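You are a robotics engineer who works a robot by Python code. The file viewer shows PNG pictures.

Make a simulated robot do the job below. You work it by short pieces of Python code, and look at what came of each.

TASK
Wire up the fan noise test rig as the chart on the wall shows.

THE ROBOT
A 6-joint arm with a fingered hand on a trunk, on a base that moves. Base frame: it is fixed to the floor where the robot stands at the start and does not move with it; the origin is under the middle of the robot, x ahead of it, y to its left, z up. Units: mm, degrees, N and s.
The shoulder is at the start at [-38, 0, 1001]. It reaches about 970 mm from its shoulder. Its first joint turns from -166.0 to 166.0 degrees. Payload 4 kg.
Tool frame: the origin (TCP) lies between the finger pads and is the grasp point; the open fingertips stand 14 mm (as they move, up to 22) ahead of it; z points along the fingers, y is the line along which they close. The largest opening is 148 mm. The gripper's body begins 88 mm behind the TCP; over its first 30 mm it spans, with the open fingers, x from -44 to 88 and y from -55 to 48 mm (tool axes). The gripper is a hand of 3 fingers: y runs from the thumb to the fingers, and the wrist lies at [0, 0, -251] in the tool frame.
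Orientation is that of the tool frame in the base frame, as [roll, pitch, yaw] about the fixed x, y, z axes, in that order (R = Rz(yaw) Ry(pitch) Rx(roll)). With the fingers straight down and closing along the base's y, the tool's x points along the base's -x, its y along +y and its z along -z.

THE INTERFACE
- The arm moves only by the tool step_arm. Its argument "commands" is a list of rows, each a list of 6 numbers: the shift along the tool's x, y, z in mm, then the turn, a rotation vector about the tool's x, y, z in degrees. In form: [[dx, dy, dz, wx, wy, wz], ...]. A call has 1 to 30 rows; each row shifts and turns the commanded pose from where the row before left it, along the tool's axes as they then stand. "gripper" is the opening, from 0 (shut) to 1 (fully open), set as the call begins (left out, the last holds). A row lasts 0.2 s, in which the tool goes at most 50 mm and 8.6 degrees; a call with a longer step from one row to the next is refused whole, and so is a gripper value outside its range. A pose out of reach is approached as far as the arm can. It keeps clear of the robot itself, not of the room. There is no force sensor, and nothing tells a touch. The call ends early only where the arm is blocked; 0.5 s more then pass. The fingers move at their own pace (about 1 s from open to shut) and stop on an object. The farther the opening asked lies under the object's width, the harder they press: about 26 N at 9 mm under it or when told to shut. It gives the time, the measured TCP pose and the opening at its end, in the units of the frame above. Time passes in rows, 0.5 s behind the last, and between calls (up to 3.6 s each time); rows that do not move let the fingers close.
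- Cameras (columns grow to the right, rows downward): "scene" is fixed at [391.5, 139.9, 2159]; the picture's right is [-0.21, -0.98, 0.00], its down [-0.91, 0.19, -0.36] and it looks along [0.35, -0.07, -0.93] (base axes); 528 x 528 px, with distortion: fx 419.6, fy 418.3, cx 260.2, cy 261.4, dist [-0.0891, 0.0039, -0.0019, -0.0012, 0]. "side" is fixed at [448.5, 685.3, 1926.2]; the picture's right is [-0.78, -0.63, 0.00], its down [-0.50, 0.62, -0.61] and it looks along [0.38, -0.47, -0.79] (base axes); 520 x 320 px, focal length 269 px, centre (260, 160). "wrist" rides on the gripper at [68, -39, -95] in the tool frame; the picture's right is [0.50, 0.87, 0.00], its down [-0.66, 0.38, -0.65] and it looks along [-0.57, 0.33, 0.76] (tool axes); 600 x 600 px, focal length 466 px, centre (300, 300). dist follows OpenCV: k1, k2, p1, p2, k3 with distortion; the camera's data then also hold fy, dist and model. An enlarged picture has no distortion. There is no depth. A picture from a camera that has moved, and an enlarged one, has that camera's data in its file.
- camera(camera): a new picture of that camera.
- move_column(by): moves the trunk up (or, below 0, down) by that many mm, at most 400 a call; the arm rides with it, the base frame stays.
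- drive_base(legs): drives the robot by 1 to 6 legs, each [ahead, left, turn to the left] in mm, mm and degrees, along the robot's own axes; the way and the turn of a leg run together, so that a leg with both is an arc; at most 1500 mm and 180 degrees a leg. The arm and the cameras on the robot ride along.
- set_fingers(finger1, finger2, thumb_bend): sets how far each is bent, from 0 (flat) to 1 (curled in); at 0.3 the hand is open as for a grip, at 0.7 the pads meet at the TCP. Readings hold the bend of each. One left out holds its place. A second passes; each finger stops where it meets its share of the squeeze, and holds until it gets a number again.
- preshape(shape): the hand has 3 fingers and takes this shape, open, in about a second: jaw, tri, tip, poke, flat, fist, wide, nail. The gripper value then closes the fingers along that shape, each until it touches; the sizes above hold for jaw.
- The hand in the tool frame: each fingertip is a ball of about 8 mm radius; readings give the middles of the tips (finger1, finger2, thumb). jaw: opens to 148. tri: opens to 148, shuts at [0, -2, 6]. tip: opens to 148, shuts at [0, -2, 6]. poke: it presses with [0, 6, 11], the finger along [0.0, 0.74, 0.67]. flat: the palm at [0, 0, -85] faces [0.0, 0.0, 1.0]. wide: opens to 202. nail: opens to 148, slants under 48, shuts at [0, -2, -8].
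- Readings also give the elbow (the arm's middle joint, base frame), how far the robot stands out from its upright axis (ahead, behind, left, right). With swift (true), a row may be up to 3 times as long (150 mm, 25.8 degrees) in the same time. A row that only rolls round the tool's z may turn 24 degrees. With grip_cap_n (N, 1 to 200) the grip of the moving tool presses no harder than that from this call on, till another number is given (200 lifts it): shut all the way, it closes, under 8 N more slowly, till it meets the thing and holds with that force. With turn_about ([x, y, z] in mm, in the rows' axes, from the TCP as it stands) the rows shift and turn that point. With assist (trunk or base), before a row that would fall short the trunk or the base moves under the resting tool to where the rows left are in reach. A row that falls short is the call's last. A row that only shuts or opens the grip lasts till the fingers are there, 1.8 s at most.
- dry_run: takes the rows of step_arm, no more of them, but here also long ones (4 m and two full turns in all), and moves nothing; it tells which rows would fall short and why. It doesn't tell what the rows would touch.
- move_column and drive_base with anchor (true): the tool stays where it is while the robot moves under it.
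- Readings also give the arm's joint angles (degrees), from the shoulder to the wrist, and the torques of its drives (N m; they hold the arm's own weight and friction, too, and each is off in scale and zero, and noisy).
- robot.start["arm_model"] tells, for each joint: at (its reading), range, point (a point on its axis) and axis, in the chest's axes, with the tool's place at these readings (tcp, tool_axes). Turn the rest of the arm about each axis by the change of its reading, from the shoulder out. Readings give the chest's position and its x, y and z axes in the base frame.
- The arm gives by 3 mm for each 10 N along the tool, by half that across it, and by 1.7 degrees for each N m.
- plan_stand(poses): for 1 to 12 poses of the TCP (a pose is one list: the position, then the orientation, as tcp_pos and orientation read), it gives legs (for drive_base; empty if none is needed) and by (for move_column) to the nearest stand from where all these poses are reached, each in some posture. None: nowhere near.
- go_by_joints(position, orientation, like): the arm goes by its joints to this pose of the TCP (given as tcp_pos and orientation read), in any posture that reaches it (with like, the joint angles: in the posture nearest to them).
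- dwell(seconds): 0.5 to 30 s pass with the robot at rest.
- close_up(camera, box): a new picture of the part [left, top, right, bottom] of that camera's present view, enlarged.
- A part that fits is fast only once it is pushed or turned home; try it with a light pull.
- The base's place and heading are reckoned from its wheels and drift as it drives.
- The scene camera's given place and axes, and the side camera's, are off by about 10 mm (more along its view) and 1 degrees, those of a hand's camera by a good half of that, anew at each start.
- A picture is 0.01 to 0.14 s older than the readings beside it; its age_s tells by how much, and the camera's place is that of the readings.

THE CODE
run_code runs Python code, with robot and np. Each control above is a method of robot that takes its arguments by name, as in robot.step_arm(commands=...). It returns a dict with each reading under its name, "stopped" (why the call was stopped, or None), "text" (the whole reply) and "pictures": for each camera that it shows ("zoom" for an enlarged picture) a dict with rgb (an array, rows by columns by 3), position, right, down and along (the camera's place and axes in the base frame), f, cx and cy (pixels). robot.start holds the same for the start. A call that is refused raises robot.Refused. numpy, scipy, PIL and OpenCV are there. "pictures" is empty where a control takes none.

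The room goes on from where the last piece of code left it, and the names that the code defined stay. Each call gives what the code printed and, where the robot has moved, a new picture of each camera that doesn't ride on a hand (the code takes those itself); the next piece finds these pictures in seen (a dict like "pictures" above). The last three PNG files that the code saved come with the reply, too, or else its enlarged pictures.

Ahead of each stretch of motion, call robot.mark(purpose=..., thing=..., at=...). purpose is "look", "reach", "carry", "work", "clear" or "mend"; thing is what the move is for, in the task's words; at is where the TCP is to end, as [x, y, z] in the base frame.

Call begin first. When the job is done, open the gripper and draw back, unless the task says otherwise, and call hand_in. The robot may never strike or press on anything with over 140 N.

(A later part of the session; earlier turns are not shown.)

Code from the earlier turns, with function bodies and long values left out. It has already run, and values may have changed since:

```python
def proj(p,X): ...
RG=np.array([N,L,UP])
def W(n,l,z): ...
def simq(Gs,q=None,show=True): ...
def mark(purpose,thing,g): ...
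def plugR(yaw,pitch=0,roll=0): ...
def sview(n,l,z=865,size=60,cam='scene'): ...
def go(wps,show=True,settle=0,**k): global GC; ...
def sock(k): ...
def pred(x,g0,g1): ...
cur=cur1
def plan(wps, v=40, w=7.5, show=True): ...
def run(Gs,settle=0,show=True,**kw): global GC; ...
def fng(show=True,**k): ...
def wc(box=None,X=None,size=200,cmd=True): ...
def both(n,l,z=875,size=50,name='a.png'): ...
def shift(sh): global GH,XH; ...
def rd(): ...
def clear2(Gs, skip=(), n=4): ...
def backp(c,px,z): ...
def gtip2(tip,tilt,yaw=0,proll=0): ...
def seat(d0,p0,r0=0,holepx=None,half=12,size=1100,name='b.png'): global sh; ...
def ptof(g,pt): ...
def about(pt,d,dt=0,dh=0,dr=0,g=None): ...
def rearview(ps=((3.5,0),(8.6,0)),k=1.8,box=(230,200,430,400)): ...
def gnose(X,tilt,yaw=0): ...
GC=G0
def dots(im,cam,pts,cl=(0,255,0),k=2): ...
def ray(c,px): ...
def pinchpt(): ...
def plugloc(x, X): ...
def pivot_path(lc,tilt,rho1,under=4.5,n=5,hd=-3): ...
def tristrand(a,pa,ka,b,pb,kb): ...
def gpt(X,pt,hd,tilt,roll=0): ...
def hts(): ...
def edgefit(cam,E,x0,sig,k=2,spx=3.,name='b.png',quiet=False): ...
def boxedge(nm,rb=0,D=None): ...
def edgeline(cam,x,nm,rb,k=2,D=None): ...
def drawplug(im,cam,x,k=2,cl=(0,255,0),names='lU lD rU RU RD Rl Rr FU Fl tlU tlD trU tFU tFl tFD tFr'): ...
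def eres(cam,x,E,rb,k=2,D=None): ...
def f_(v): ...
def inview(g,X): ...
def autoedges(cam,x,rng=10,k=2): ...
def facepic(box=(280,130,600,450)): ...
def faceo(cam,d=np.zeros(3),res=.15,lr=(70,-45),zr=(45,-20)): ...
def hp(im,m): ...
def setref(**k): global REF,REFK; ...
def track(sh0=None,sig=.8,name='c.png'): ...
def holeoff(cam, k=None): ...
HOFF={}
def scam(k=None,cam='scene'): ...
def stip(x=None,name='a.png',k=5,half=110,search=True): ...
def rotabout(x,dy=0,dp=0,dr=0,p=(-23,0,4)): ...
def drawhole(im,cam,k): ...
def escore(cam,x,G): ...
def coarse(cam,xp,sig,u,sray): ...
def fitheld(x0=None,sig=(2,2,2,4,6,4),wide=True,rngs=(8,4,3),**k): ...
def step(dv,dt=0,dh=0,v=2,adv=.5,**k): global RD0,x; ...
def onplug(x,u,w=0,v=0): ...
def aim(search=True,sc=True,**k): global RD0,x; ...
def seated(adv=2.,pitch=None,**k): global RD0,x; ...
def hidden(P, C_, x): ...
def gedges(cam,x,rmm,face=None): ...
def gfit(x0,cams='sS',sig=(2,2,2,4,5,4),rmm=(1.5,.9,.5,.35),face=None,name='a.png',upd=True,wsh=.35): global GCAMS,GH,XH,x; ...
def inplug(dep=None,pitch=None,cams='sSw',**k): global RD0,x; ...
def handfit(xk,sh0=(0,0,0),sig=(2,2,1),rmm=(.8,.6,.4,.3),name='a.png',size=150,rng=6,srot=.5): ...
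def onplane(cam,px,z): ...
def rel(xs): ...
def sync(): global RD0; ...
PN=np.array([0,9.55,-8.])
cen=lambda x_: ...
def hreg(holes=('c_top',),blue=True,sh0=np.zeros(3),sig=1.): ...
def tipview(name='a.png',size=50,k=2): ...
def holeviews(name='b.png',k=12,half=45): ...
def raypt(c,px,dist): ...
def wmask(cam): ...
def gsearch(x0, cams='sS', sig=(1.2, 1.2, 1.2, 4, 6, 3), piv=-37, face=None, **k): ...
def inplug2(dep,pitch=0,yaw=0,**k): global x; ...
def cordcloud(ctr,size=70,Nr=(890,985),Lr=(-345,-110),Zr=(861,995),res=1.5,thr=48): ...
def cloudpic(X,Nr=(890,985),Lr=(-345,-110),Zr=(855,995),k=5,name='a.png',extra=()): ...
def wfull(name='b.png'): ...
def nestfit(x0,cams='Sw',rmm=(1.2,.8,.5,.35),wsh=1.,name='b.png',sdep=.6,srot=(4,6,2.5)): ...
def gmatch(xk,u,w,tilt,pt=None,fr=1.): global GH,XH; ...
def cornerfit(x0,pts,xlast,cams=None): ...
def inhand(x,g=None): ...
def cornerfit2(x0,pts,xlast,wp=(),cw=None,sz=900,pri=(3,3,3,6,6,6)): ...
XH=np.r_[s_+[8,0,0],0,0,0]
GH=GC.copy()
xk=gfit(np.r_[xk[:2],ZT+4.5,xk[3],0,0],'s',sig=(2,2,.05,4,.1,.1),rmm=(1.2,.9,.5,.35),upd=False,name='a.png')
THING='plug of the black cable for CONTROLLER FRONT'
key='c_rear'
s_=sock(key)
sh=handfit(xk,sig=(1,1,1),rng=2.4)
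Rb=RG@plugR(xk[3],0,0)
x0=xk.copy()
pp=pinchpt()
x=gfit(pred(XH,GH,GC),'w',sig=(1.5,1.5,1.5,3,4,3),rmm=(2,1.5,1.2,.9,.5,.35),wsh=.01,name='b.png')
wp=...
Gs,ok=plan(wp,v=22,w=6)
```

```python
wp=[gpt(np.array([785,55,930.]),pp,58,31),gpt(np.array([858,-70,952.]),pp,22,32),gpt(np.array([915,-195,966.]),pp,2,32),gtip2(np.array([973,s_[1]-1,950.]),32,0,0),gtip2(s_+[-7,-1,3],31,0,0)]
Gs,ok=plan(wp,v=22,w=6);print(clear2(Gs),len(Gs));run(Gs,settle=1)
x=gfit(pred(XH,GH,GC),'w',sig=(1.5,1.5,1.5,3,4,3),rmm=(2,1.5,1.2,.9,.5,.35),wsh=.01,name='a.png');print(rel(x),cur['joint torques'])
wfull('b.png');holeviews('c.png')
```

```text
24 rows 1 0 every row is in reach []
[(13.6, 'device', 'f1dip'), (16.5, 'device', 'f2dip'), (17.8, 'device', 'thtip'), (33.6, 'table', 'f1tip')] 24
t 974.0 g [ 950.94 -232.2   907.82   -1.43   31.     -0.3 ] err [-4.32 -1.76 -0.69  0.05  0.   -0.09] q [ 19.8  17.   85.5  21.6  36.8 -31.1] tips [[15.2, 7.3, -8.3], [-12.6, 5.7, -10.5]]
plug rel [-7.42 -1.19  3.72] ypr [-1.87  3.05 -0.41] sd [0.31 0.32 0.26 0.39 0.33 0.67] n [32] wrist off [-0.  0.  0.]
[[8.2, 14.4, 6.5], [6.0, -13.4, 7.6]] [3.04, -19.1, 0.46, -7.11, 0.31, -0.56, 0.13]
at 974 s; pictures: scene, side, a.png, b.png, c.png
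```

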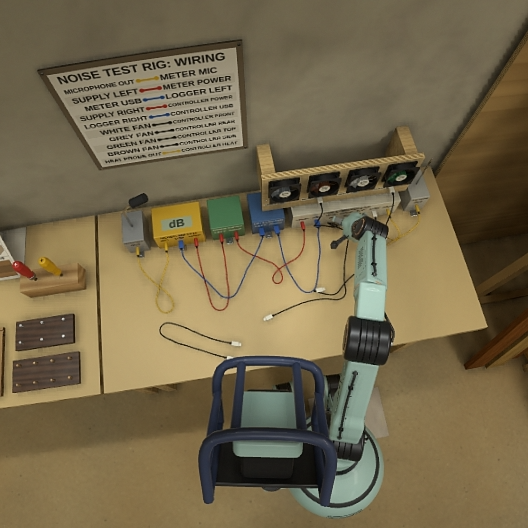

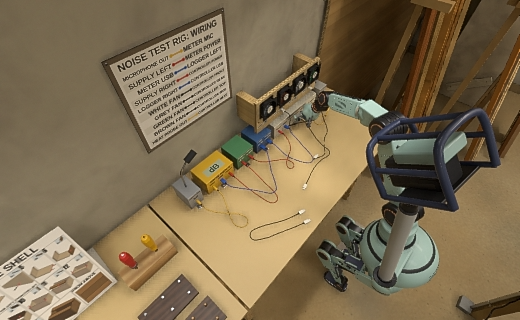

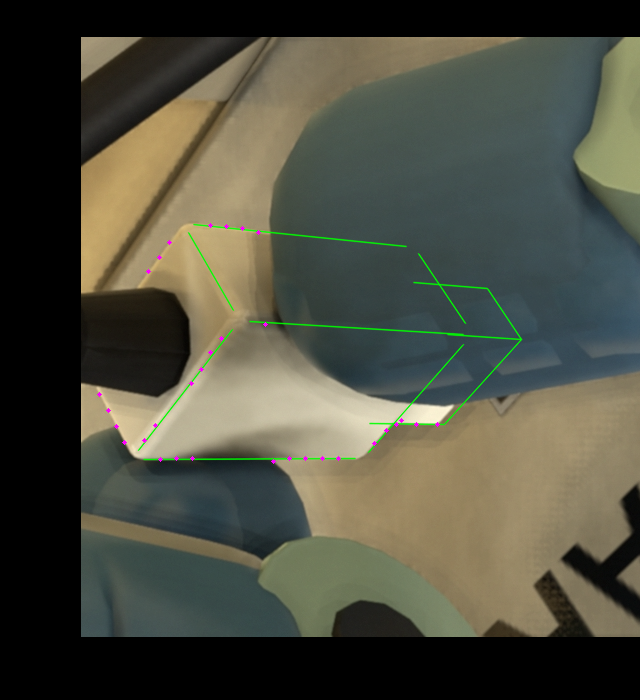

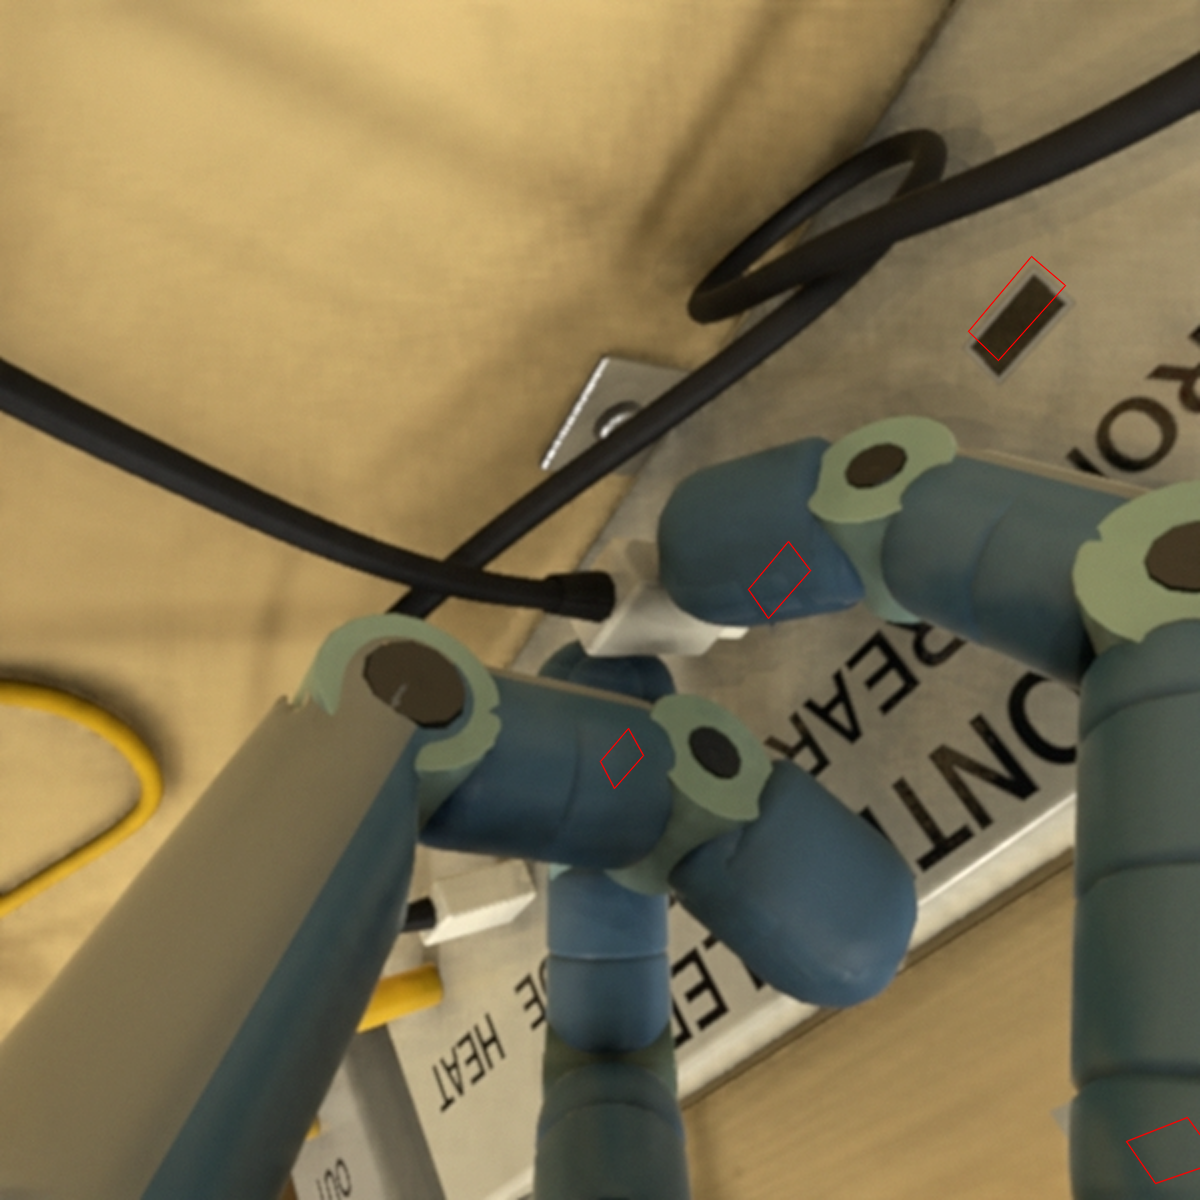

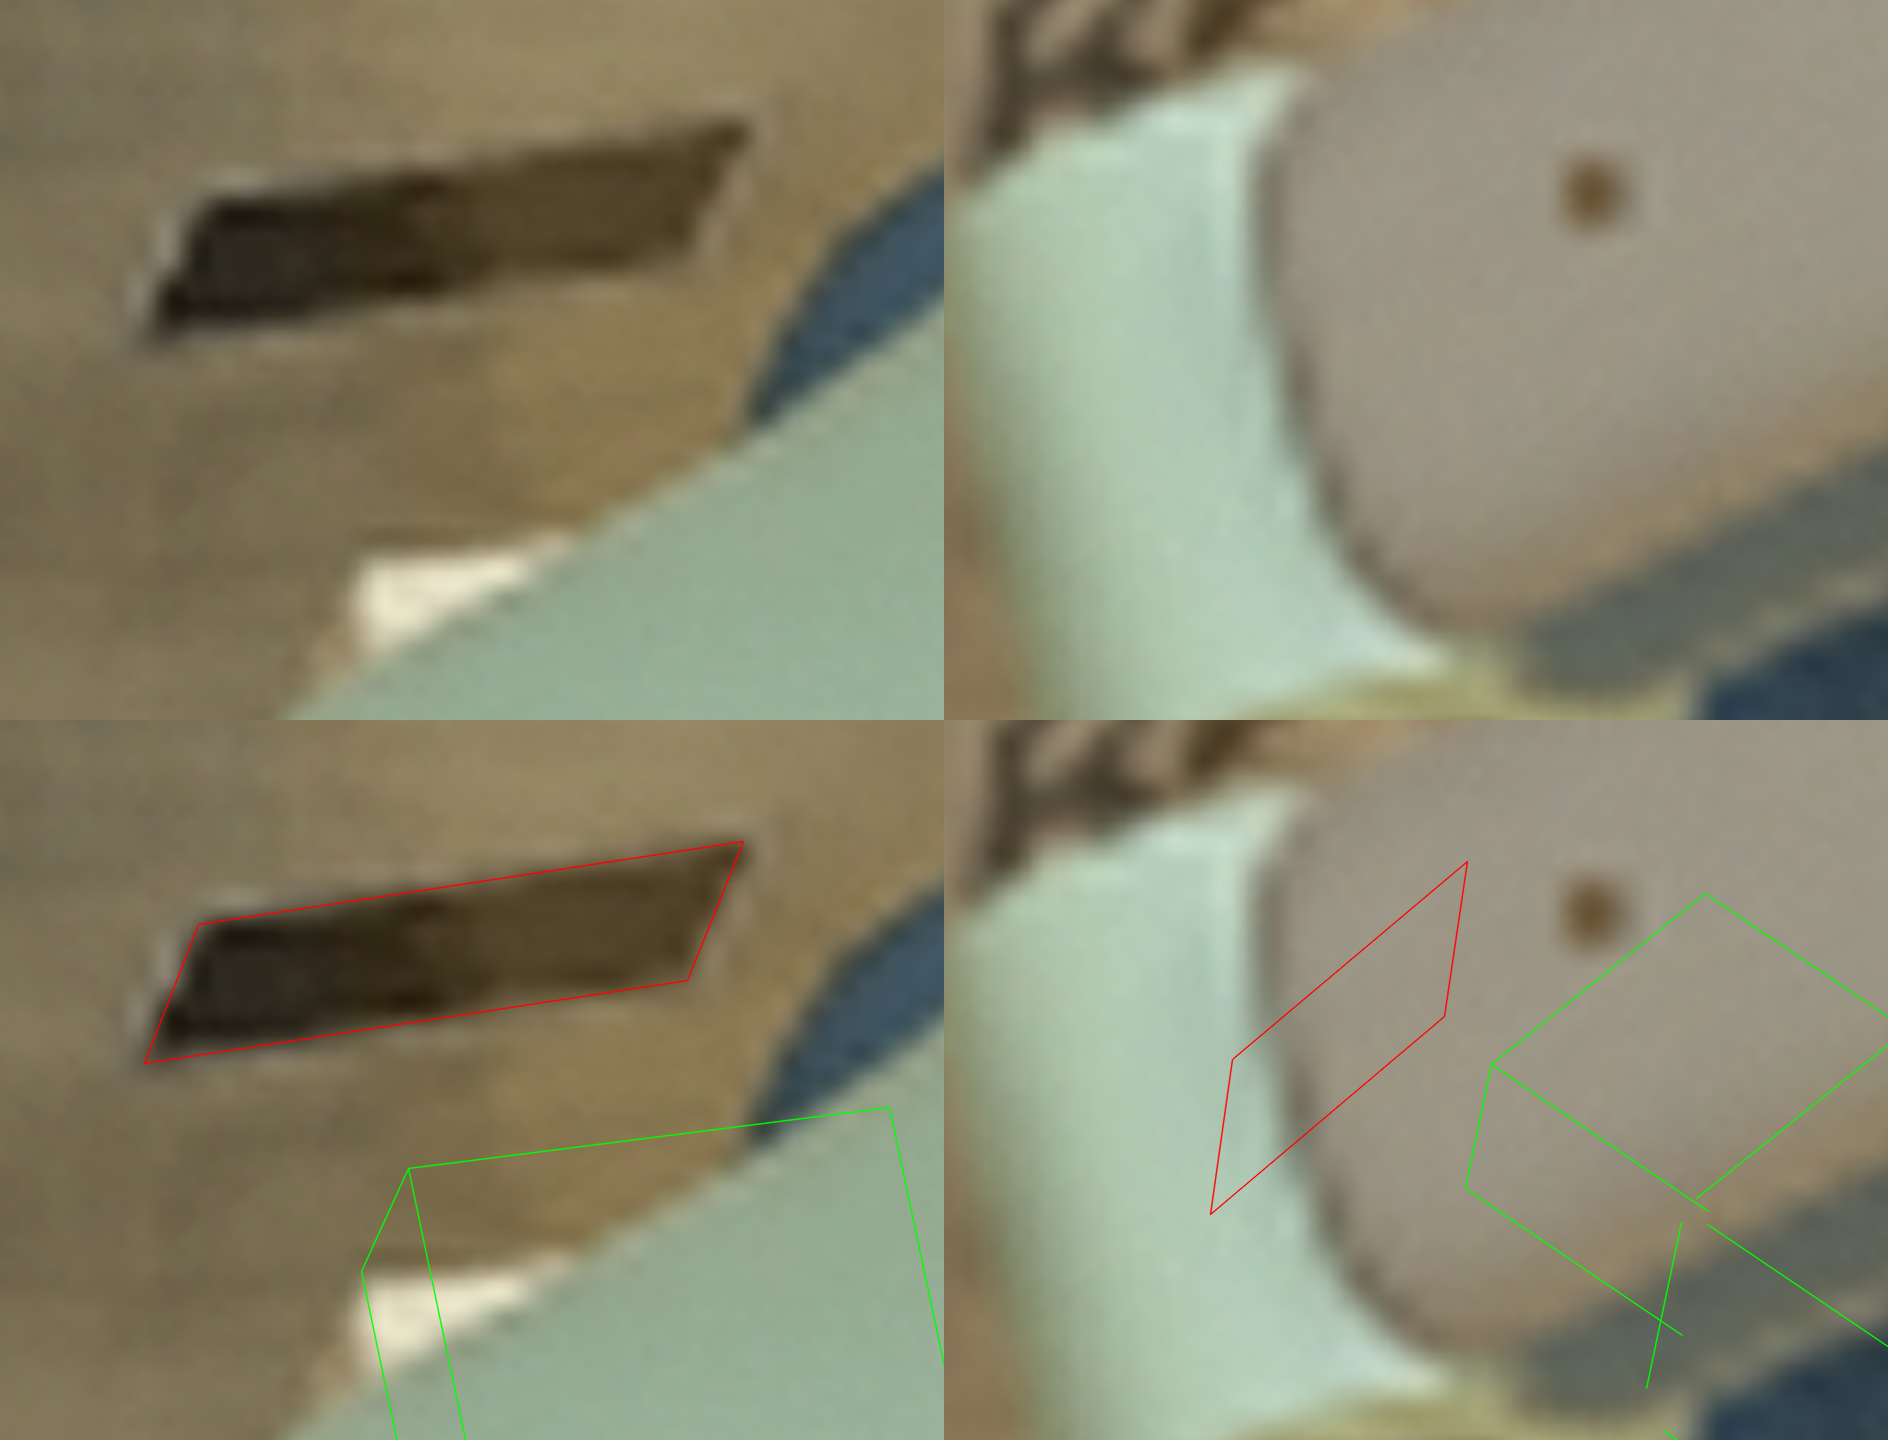

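```python
def scorner(px):
    c_=sview(*s_,14,'scene');c_['cx']+=HOFF[key,'scene'][0];c_['cy']+=HOFF[key,'scene'][1];k=12
    cx,cy=(proj(c_,W(*(s_+[-3,0,0])))*k).astype(int);obs=(np.array([px[0]+cx-472,px[1]+cy-360])-(k-1)/2)/k
    corner=onplug(pred(XH,GH,GC),30,2.5,4.8);p0=proj(c_,W(*corner));J=np.array([proj(c_,W(*(corner+d)))-p0 for d in np.eye(3)]).T;sc=np.linalg.norm(J[:,1]);return J/sc,(obs-p0)/sc
def reg2(hole,px):
    sh=hreg(holes=(hole,),blue=False,sig=6);cp=RG@wc(X=W(*s_),size=100)['position'];u=sock(hole)-cp;u/=np.linalg.norm(u);Pp=np.eye(3)-np.outer(u,u);J,d=scorner(px)
    A_=np.vstack([Pp,J]);b_=np.r_[Pp@sh,d];o=np.linalg.lstsq(A_,b_,rcond=None)[0];print('reg2',o,(A_@o-b_).round(2));return o
sh=reg2('c_front',(359,561));shift(sh);RD0=rd();print(pred(XH,GH,GC)[:3]-s_)
g=gtip2(s_+[-1.3,.1,.3],30,0,0);print(g,clear2([g])[:2])
go([g],cmd=True,v=4,w=2,settle=1)
x=gfit(pred(XH,GH,GC),'w',sig=(1,1,1,2,3,2),name='c.png')
tipview();holeviews('b.png')
```

```text
c_front [ 0.  -1.4  1.9] 0.95
hreg [-0.59  1.5  -1.59] chi 0.1
reg2 [-1.9   1.5  -0.82] [-0.   -0.22  0.06 -0.22  0.05]
[-9.32  0.31  2.9 ]
[ 961.49 -229.9   905.46    0.4    30.      0.21] [(8.3, 'device', 'f1dip'), (9.1, 'device', 'f2dip')]
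t 975.0 g [ 958.61 -230.76  905.66    0.37   29.7     0.4 ] err [-2.87 -0.86  0.21 -0.04 -0.3   0.19] q [ 20.1  19.2  81.8  22.1  40.2 -32.6] tips [[15.2, 7.3, -8.3], [-12.6, 5.7, -10.5]]
plug rel [-1.19 -0.28 -0.21] ypr [-0.74  0.97 -0.5 ] sd [0.4  0.4  0.38 0.31 0.28 0.65] n [30] wrist off [ 0.01 -0.02 -0.03]
at 975 s; pictures: scene, side, c.png, a.png, b.png
```

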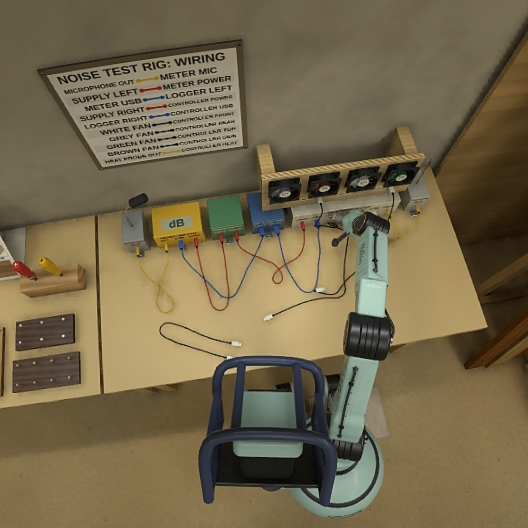

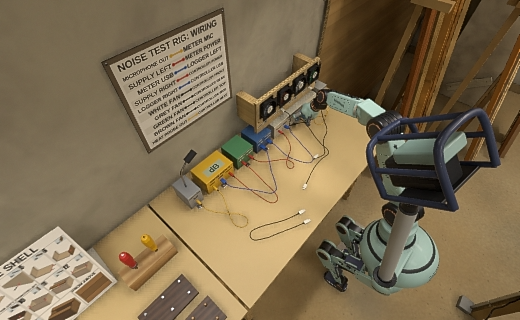

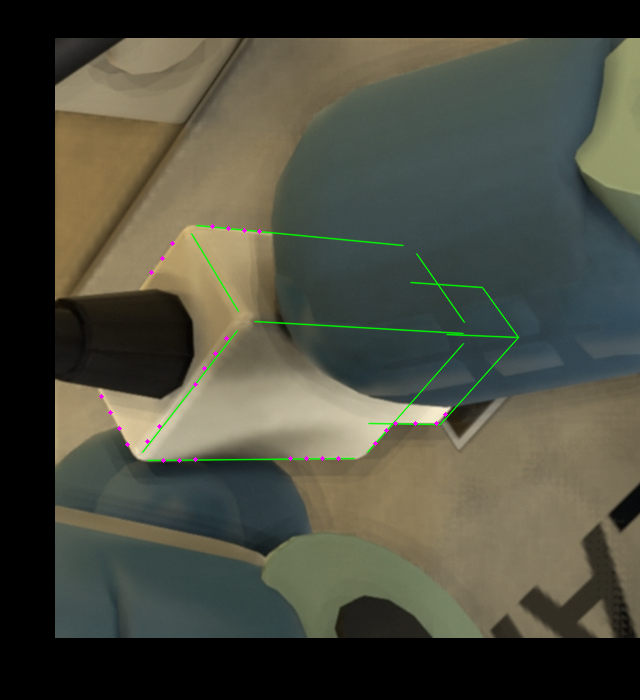

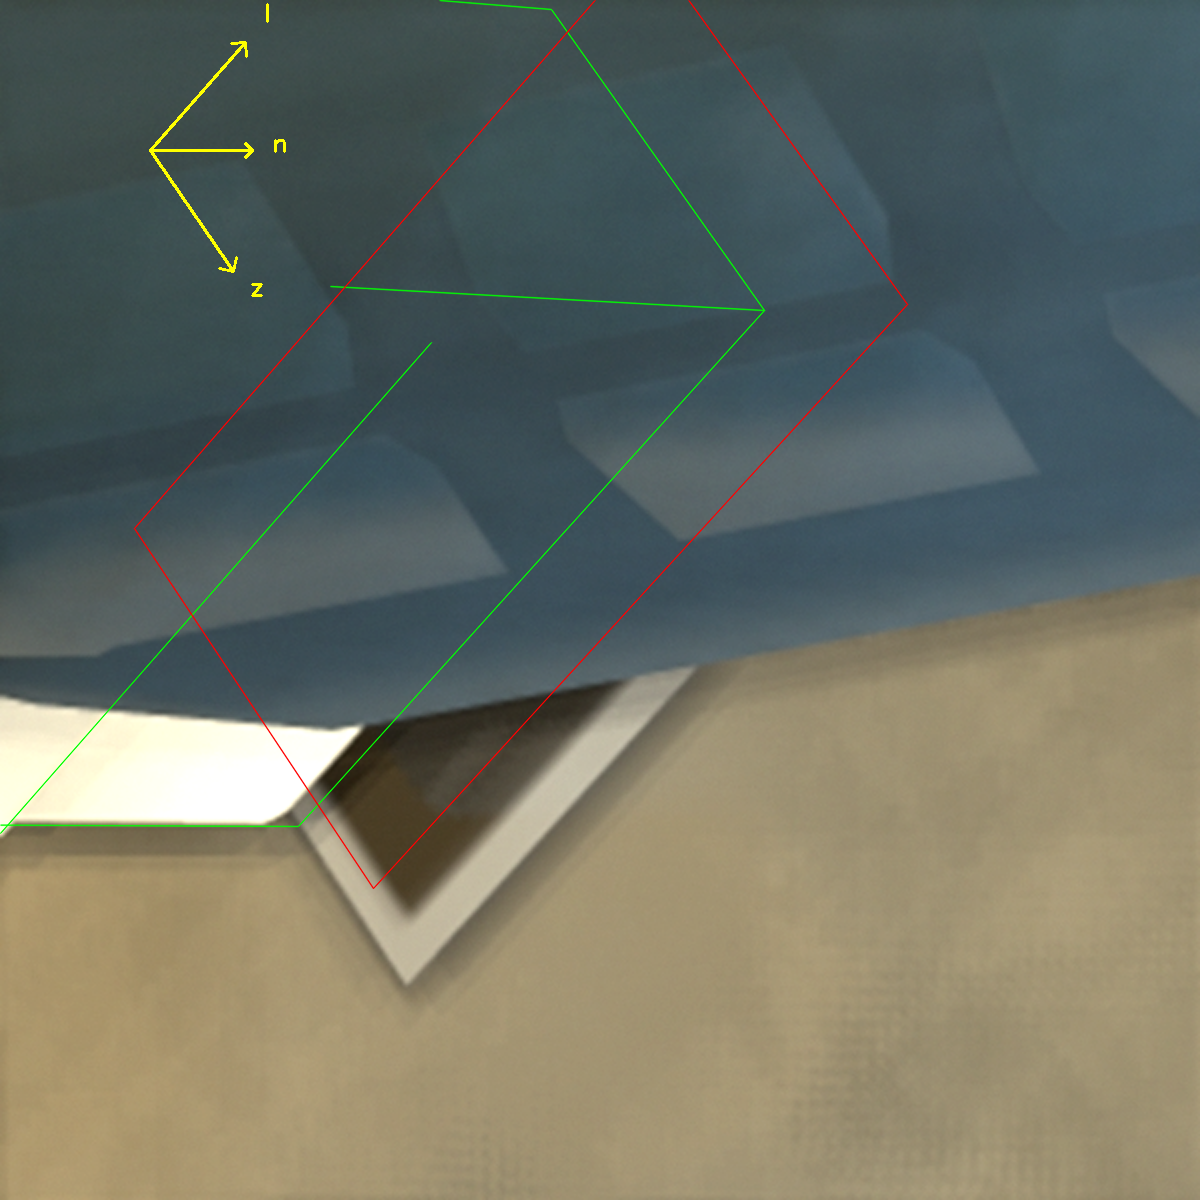

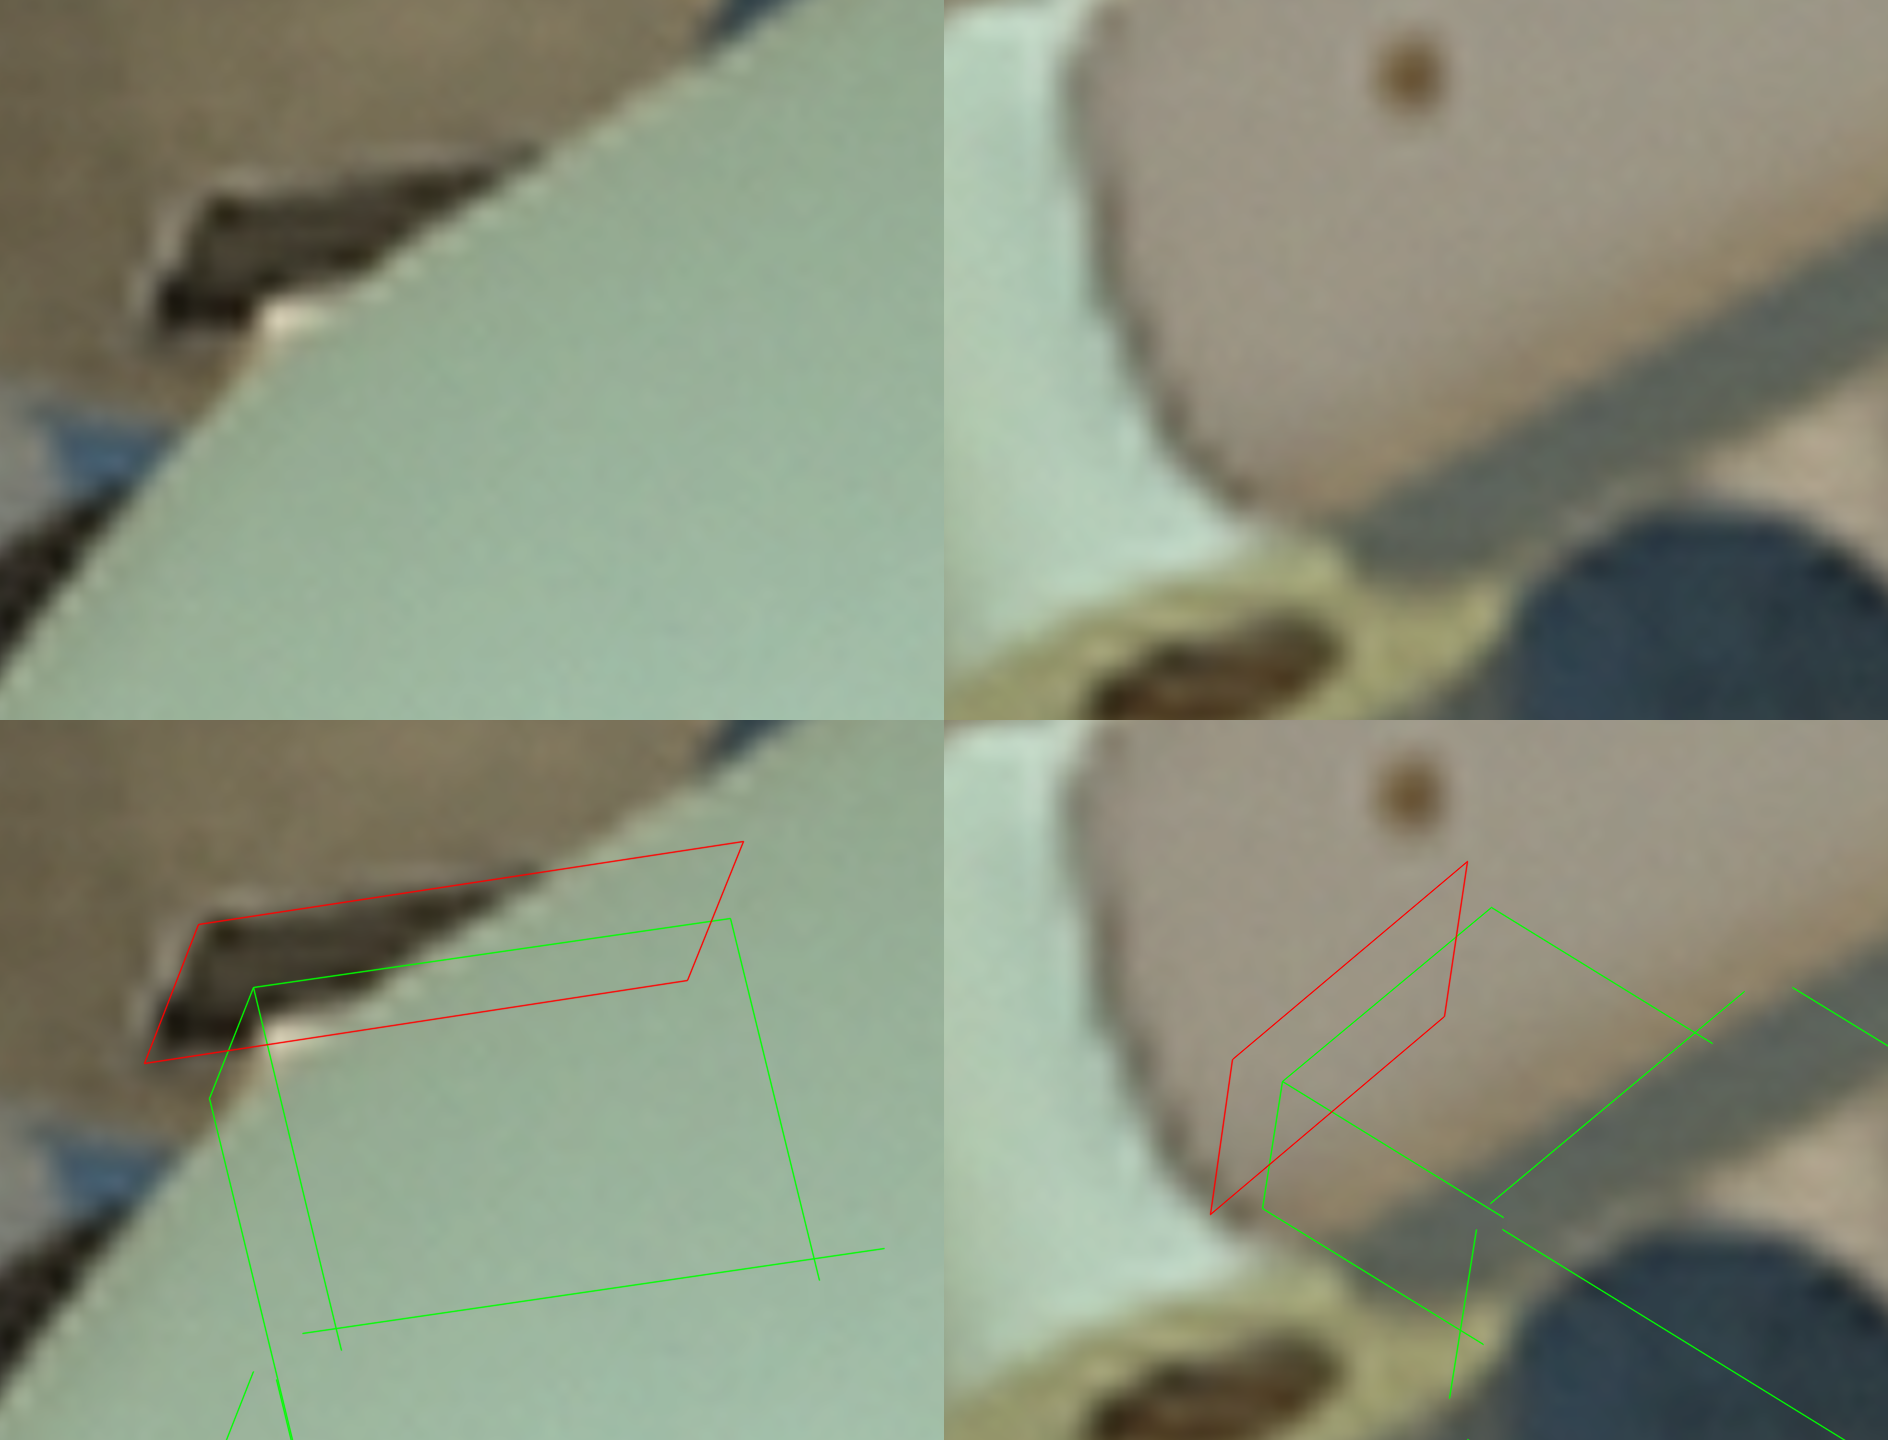

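```python
shift(np.array([-.33,.03,-.46]));G0=GC.copy()
run([G0+[.4,.4,.7,0,0,0],G0+[1.4,.4,.7,0,0,0],G0+[2.5,.45,.7,0,0,0],G0+[3.6,.55,.7,0,0,0],G0+[4.8,.6,.7,0,0,0]],settle=1)
xp=pred(XH,GH,GC);xp[0]-=.8
x=gfit(xp,'w',sig=(1,1,1,2,3,2),name='c.png',upd=False)
tipview();print(pred(XH,GH,GC)[:3]-s_,cur['joint torques'])
```

```text
t 976.2 g [ 964.82 -230.81  905.76    0.27   29.7     0.3 ] err [-1.13 -1.54  0.07 -0.14 -0.3   0.09] q [ 19.9  19.8  80.7  21.8  40.6 -32. ] tips [[15.4, 6.1, -7.6], [-13.2, 5.1, -9.5]]
plug rel [ 1.53  0.62 -0.2 ] ypr [-0.8   0.88 -0.83] sd [0.43 0.4  0.38 0.29 0.25 0.67] n [32] wrist off [-0.09  0.03 -0.02]
[3.28 0.35 0.03] [2.48, -19.91, 0.62, -7.96, 0.32, -0.83, 0.08]
at 976 s; pictures: scene, side, c.png, a.png
```

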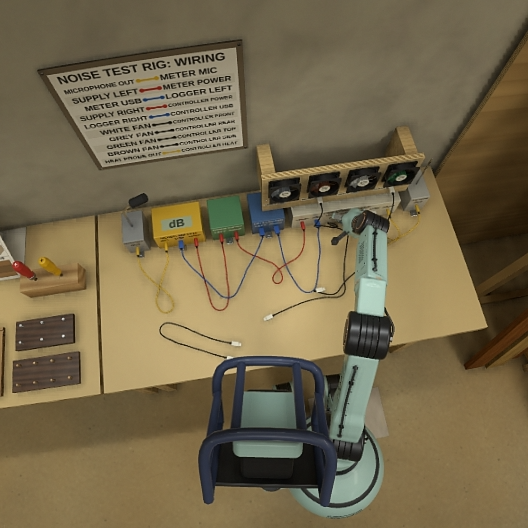

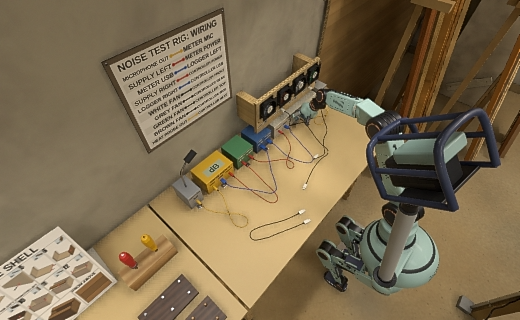

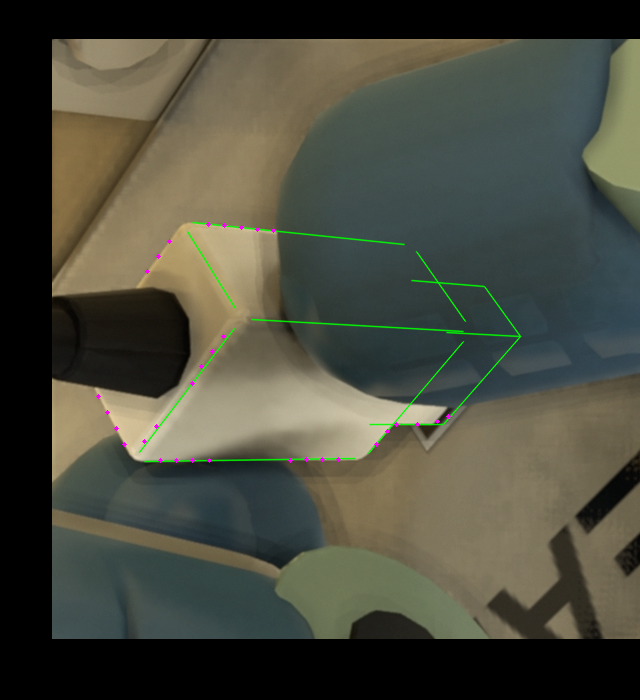

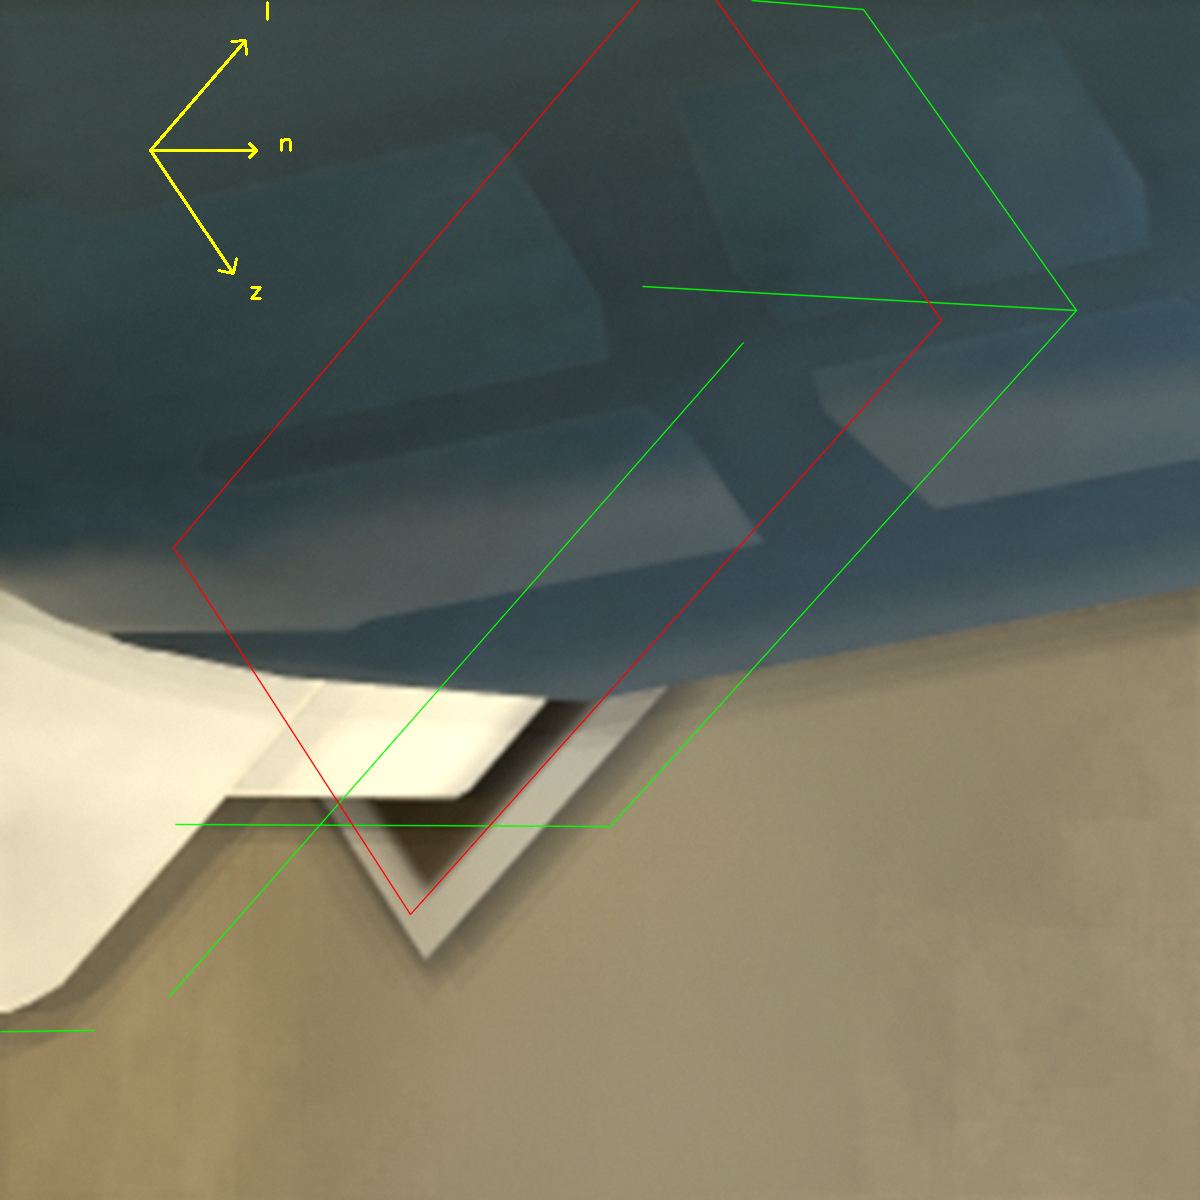

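```python
G0=GC.copy()
run([G0+[.1,-.45,0,0,0,0],G0+[.3,-.9,0,0,0,0],G0+[1.2,-.9,0,0,0,0],G0+[2,-.6,0,0,0,0]],settle=1)
x=gfit(x+[1,-.3,0,0,0,0],'w',sig=(1,1,1,2,3,2),name='c.png',upd=False)
tipview();print(pred(XH,GH,GC)[:3]-s_,cur['joint torques'])
```

```text
t 977.6 g [ 965.49 -230.59  905.97    0.37   29.8     0.4 ] err [-2.46 -0.72  0.27 -0.04 -0.2   0.19] q [ 19.9  20.1  80.2  21.6  40.8 -31.9] tips [[15.6, 4.8, -7.7], [-13.2, 5.1, -9.5]]
plug rel [ 2.28  0.18 -0.29] ypr [ 0.35  1.06 -0.64] sd [0.4  0.4  0.37 0.31 0.26 0.65] n [33] wrist off [-0.03 -0.05 -0.02]
[ 5.28 -0.25  0.03] [2.7, -19.38, 0.07, -8.09, 0.28, -0.88, 0.14]
at 978 s; pictures: scene, side, c.png, a.png
```

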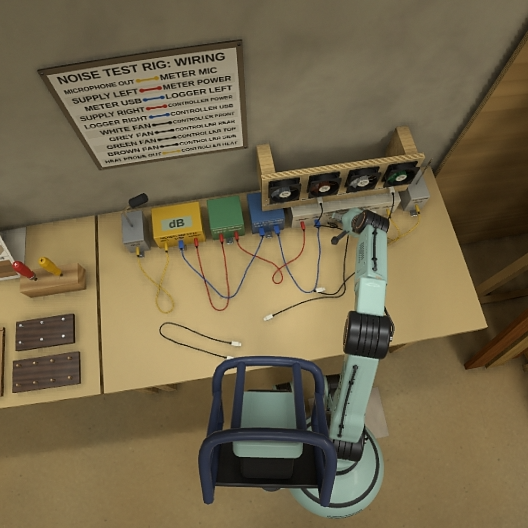

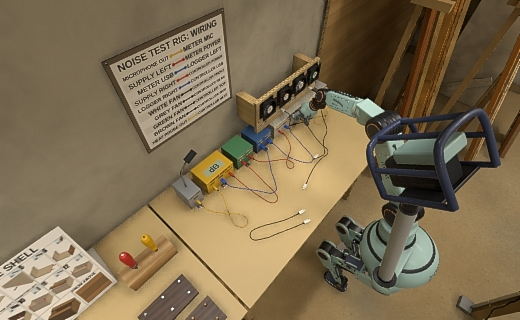

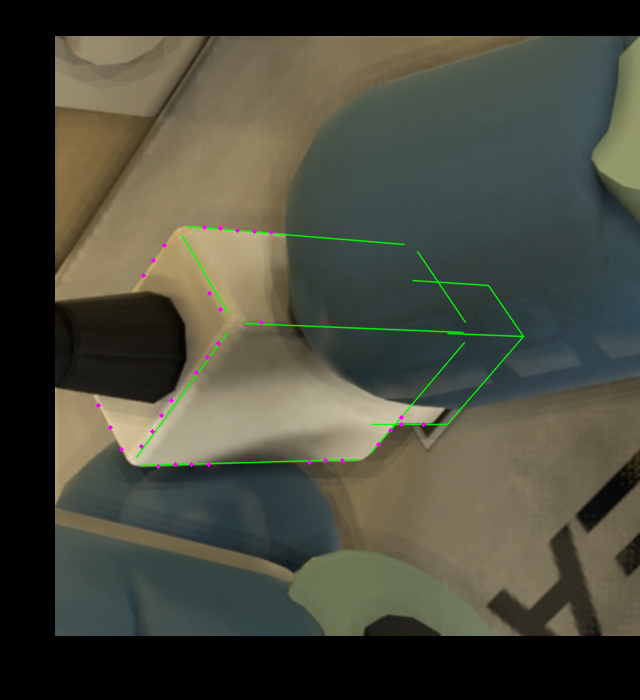

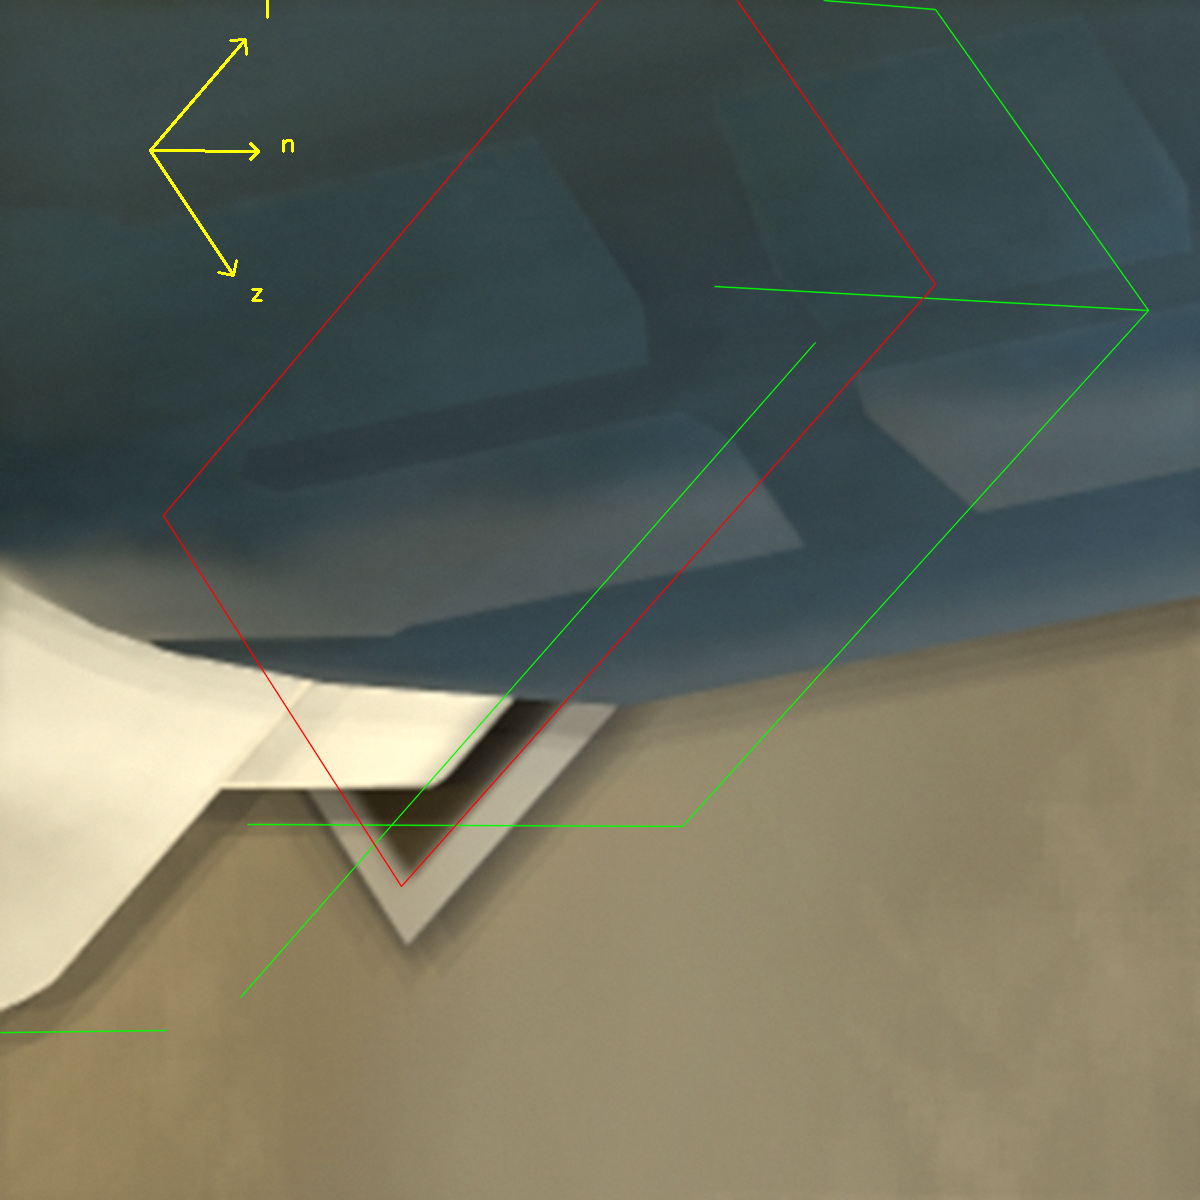

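```python
G0=GC.copy()
run([G0+[0,-.5,-.25,0,0,0],G0+[.1,-1.0,-.5,0,0,0],G0+[.7,-.9,-.5,0,0,0]],settle=1)
x=gfit(x+[.5,-.3,0,1,0,0],'w',sig=(1,1,1,2,3,2),name='c.png',upd=False)
tipview();print(pred(XH,GH,GC)[:3]-s_,cur['joint torques'])
```

```text
t 978.4 g [ 965.97 -231.97  906.17    0.37   29.8     0.4 ] err [-2.69 -1.2   0.97 -0.04 -0.2   0.19] q [ 20.   20.2  80.1  21.8  40.8 -32. ] tips [[15.6, 4.8, -7.7], [-13.2, 5.1, -9.5]]
plug rel [ 2.48  0.18 -0.36] ypr [ 2.76  2.07 -1.  ] sd [0.41 0.39 0.38 0.32 0.26 0.71] n [33] wrist off [-0.03 -0.01 -0.04]
[ 5.98 -1.15 -0.47] [3.24, -19.8, 0.44, -7.96, 0.22, -0.95, 0.06]
at 978 s; pictures: scene, side, c.png, a.png
```

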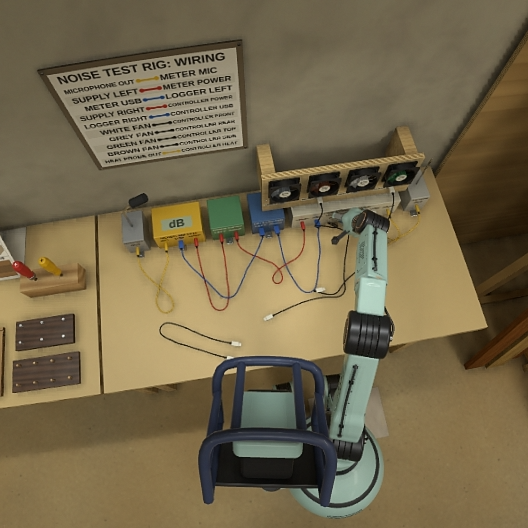

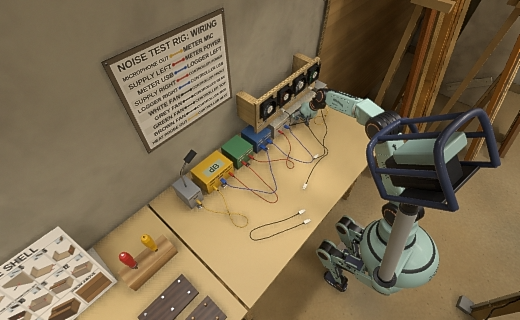

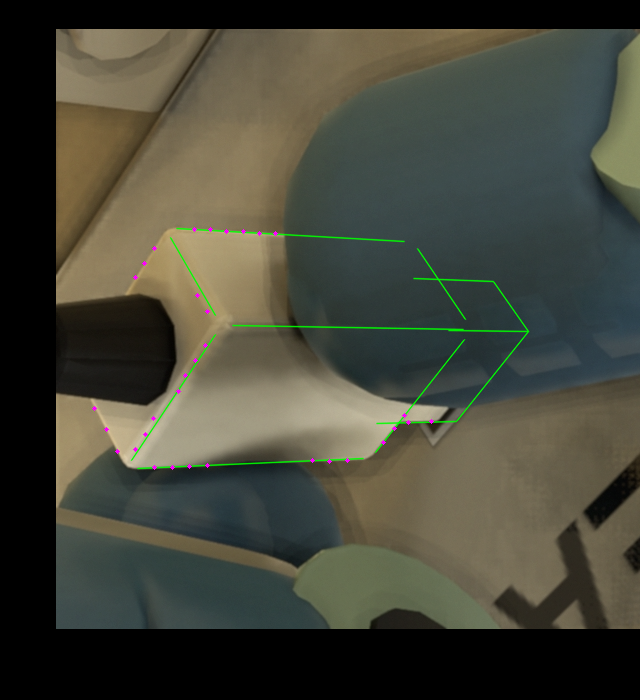

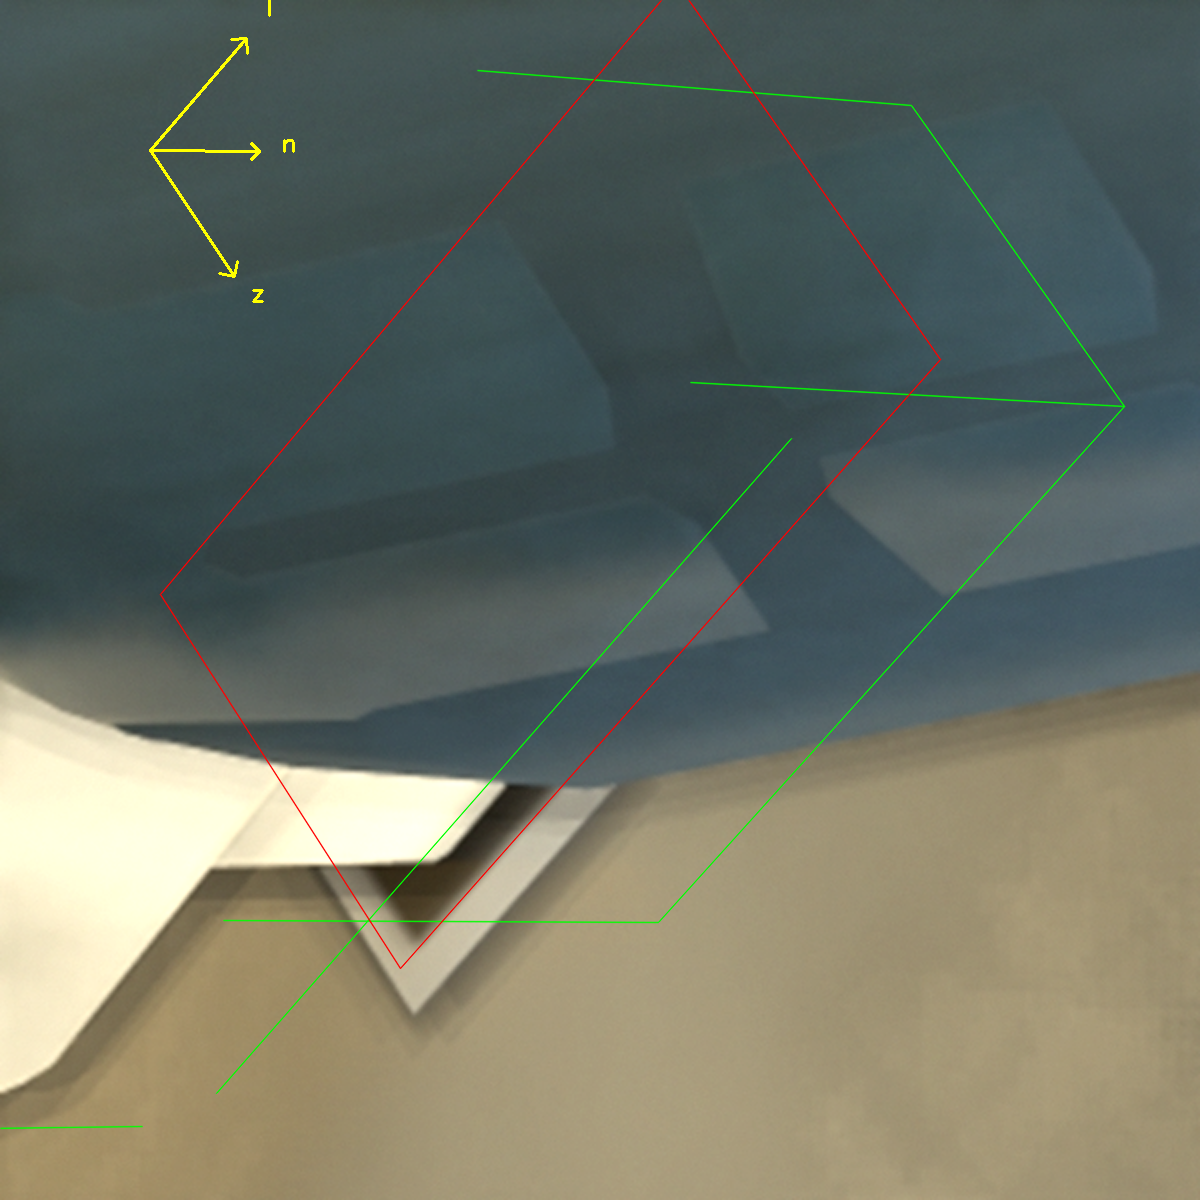

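```python
d=s_+[1.1,.25,0]-x[:3];XH,GH=x.copy(),GC.copy();shift(d);RD0=rd();pp=pinchpt()
Gs=np.array([about(pp,np.array(d_,float),dt=t_) for d_,t_ in (((-.8,.4,.8),0),((-5,.5,12),1),((-14,.5,26),6),((-22,.5,32),11),((-24,.5,33),13))])
mark('clear',THING,Gs[-1]);print(clear2(Gs[1:]))
run(Gs,gripper=.16,grip_cap_n=18,settle=1)
both(*(s_+[-25,10,-10]),40,'a.png');wfull('c.png')
sh=hreg(holes=('c_front',),blue=False,sig=1.5);shift(sh);RD0=rd()
xk,sh=nestfit(np.r_[s_+[1.1,0,0],0,-1,0],rmm=(1.8,1.2,.8,.5,.35))
```

```text
[(9.0, 'device', 'f2dip'), (9.8, 'device', 'f1dip'), (10.8, 'device', 'thtip'), (43.9, 'panel', 'f2dip')]
t 980.0 g [ 942.16 -231.67  940.37    0.47   42.8     0.1 ] err [-0.88 -1.46  1.26  0.06 -0.2  -0.11] q [ 22.7  11.   95.5  45.8  27.2 -56. ] tips [[16.9, 9.6, -7.8], [-17.2, 9.4, -7.7]]
c_front [ 0.  -0.2 -0.6] 0.9
hreg [0.26 0.16 0.45] chi 0.1
nest [ 1.    0.12 -0.09] [-4.9  -5.87  1.71] hand shift [ 1.18 -0.34 -0.76]
at 980 s; pictures: scene, side, a.png, c.png, b.png
```

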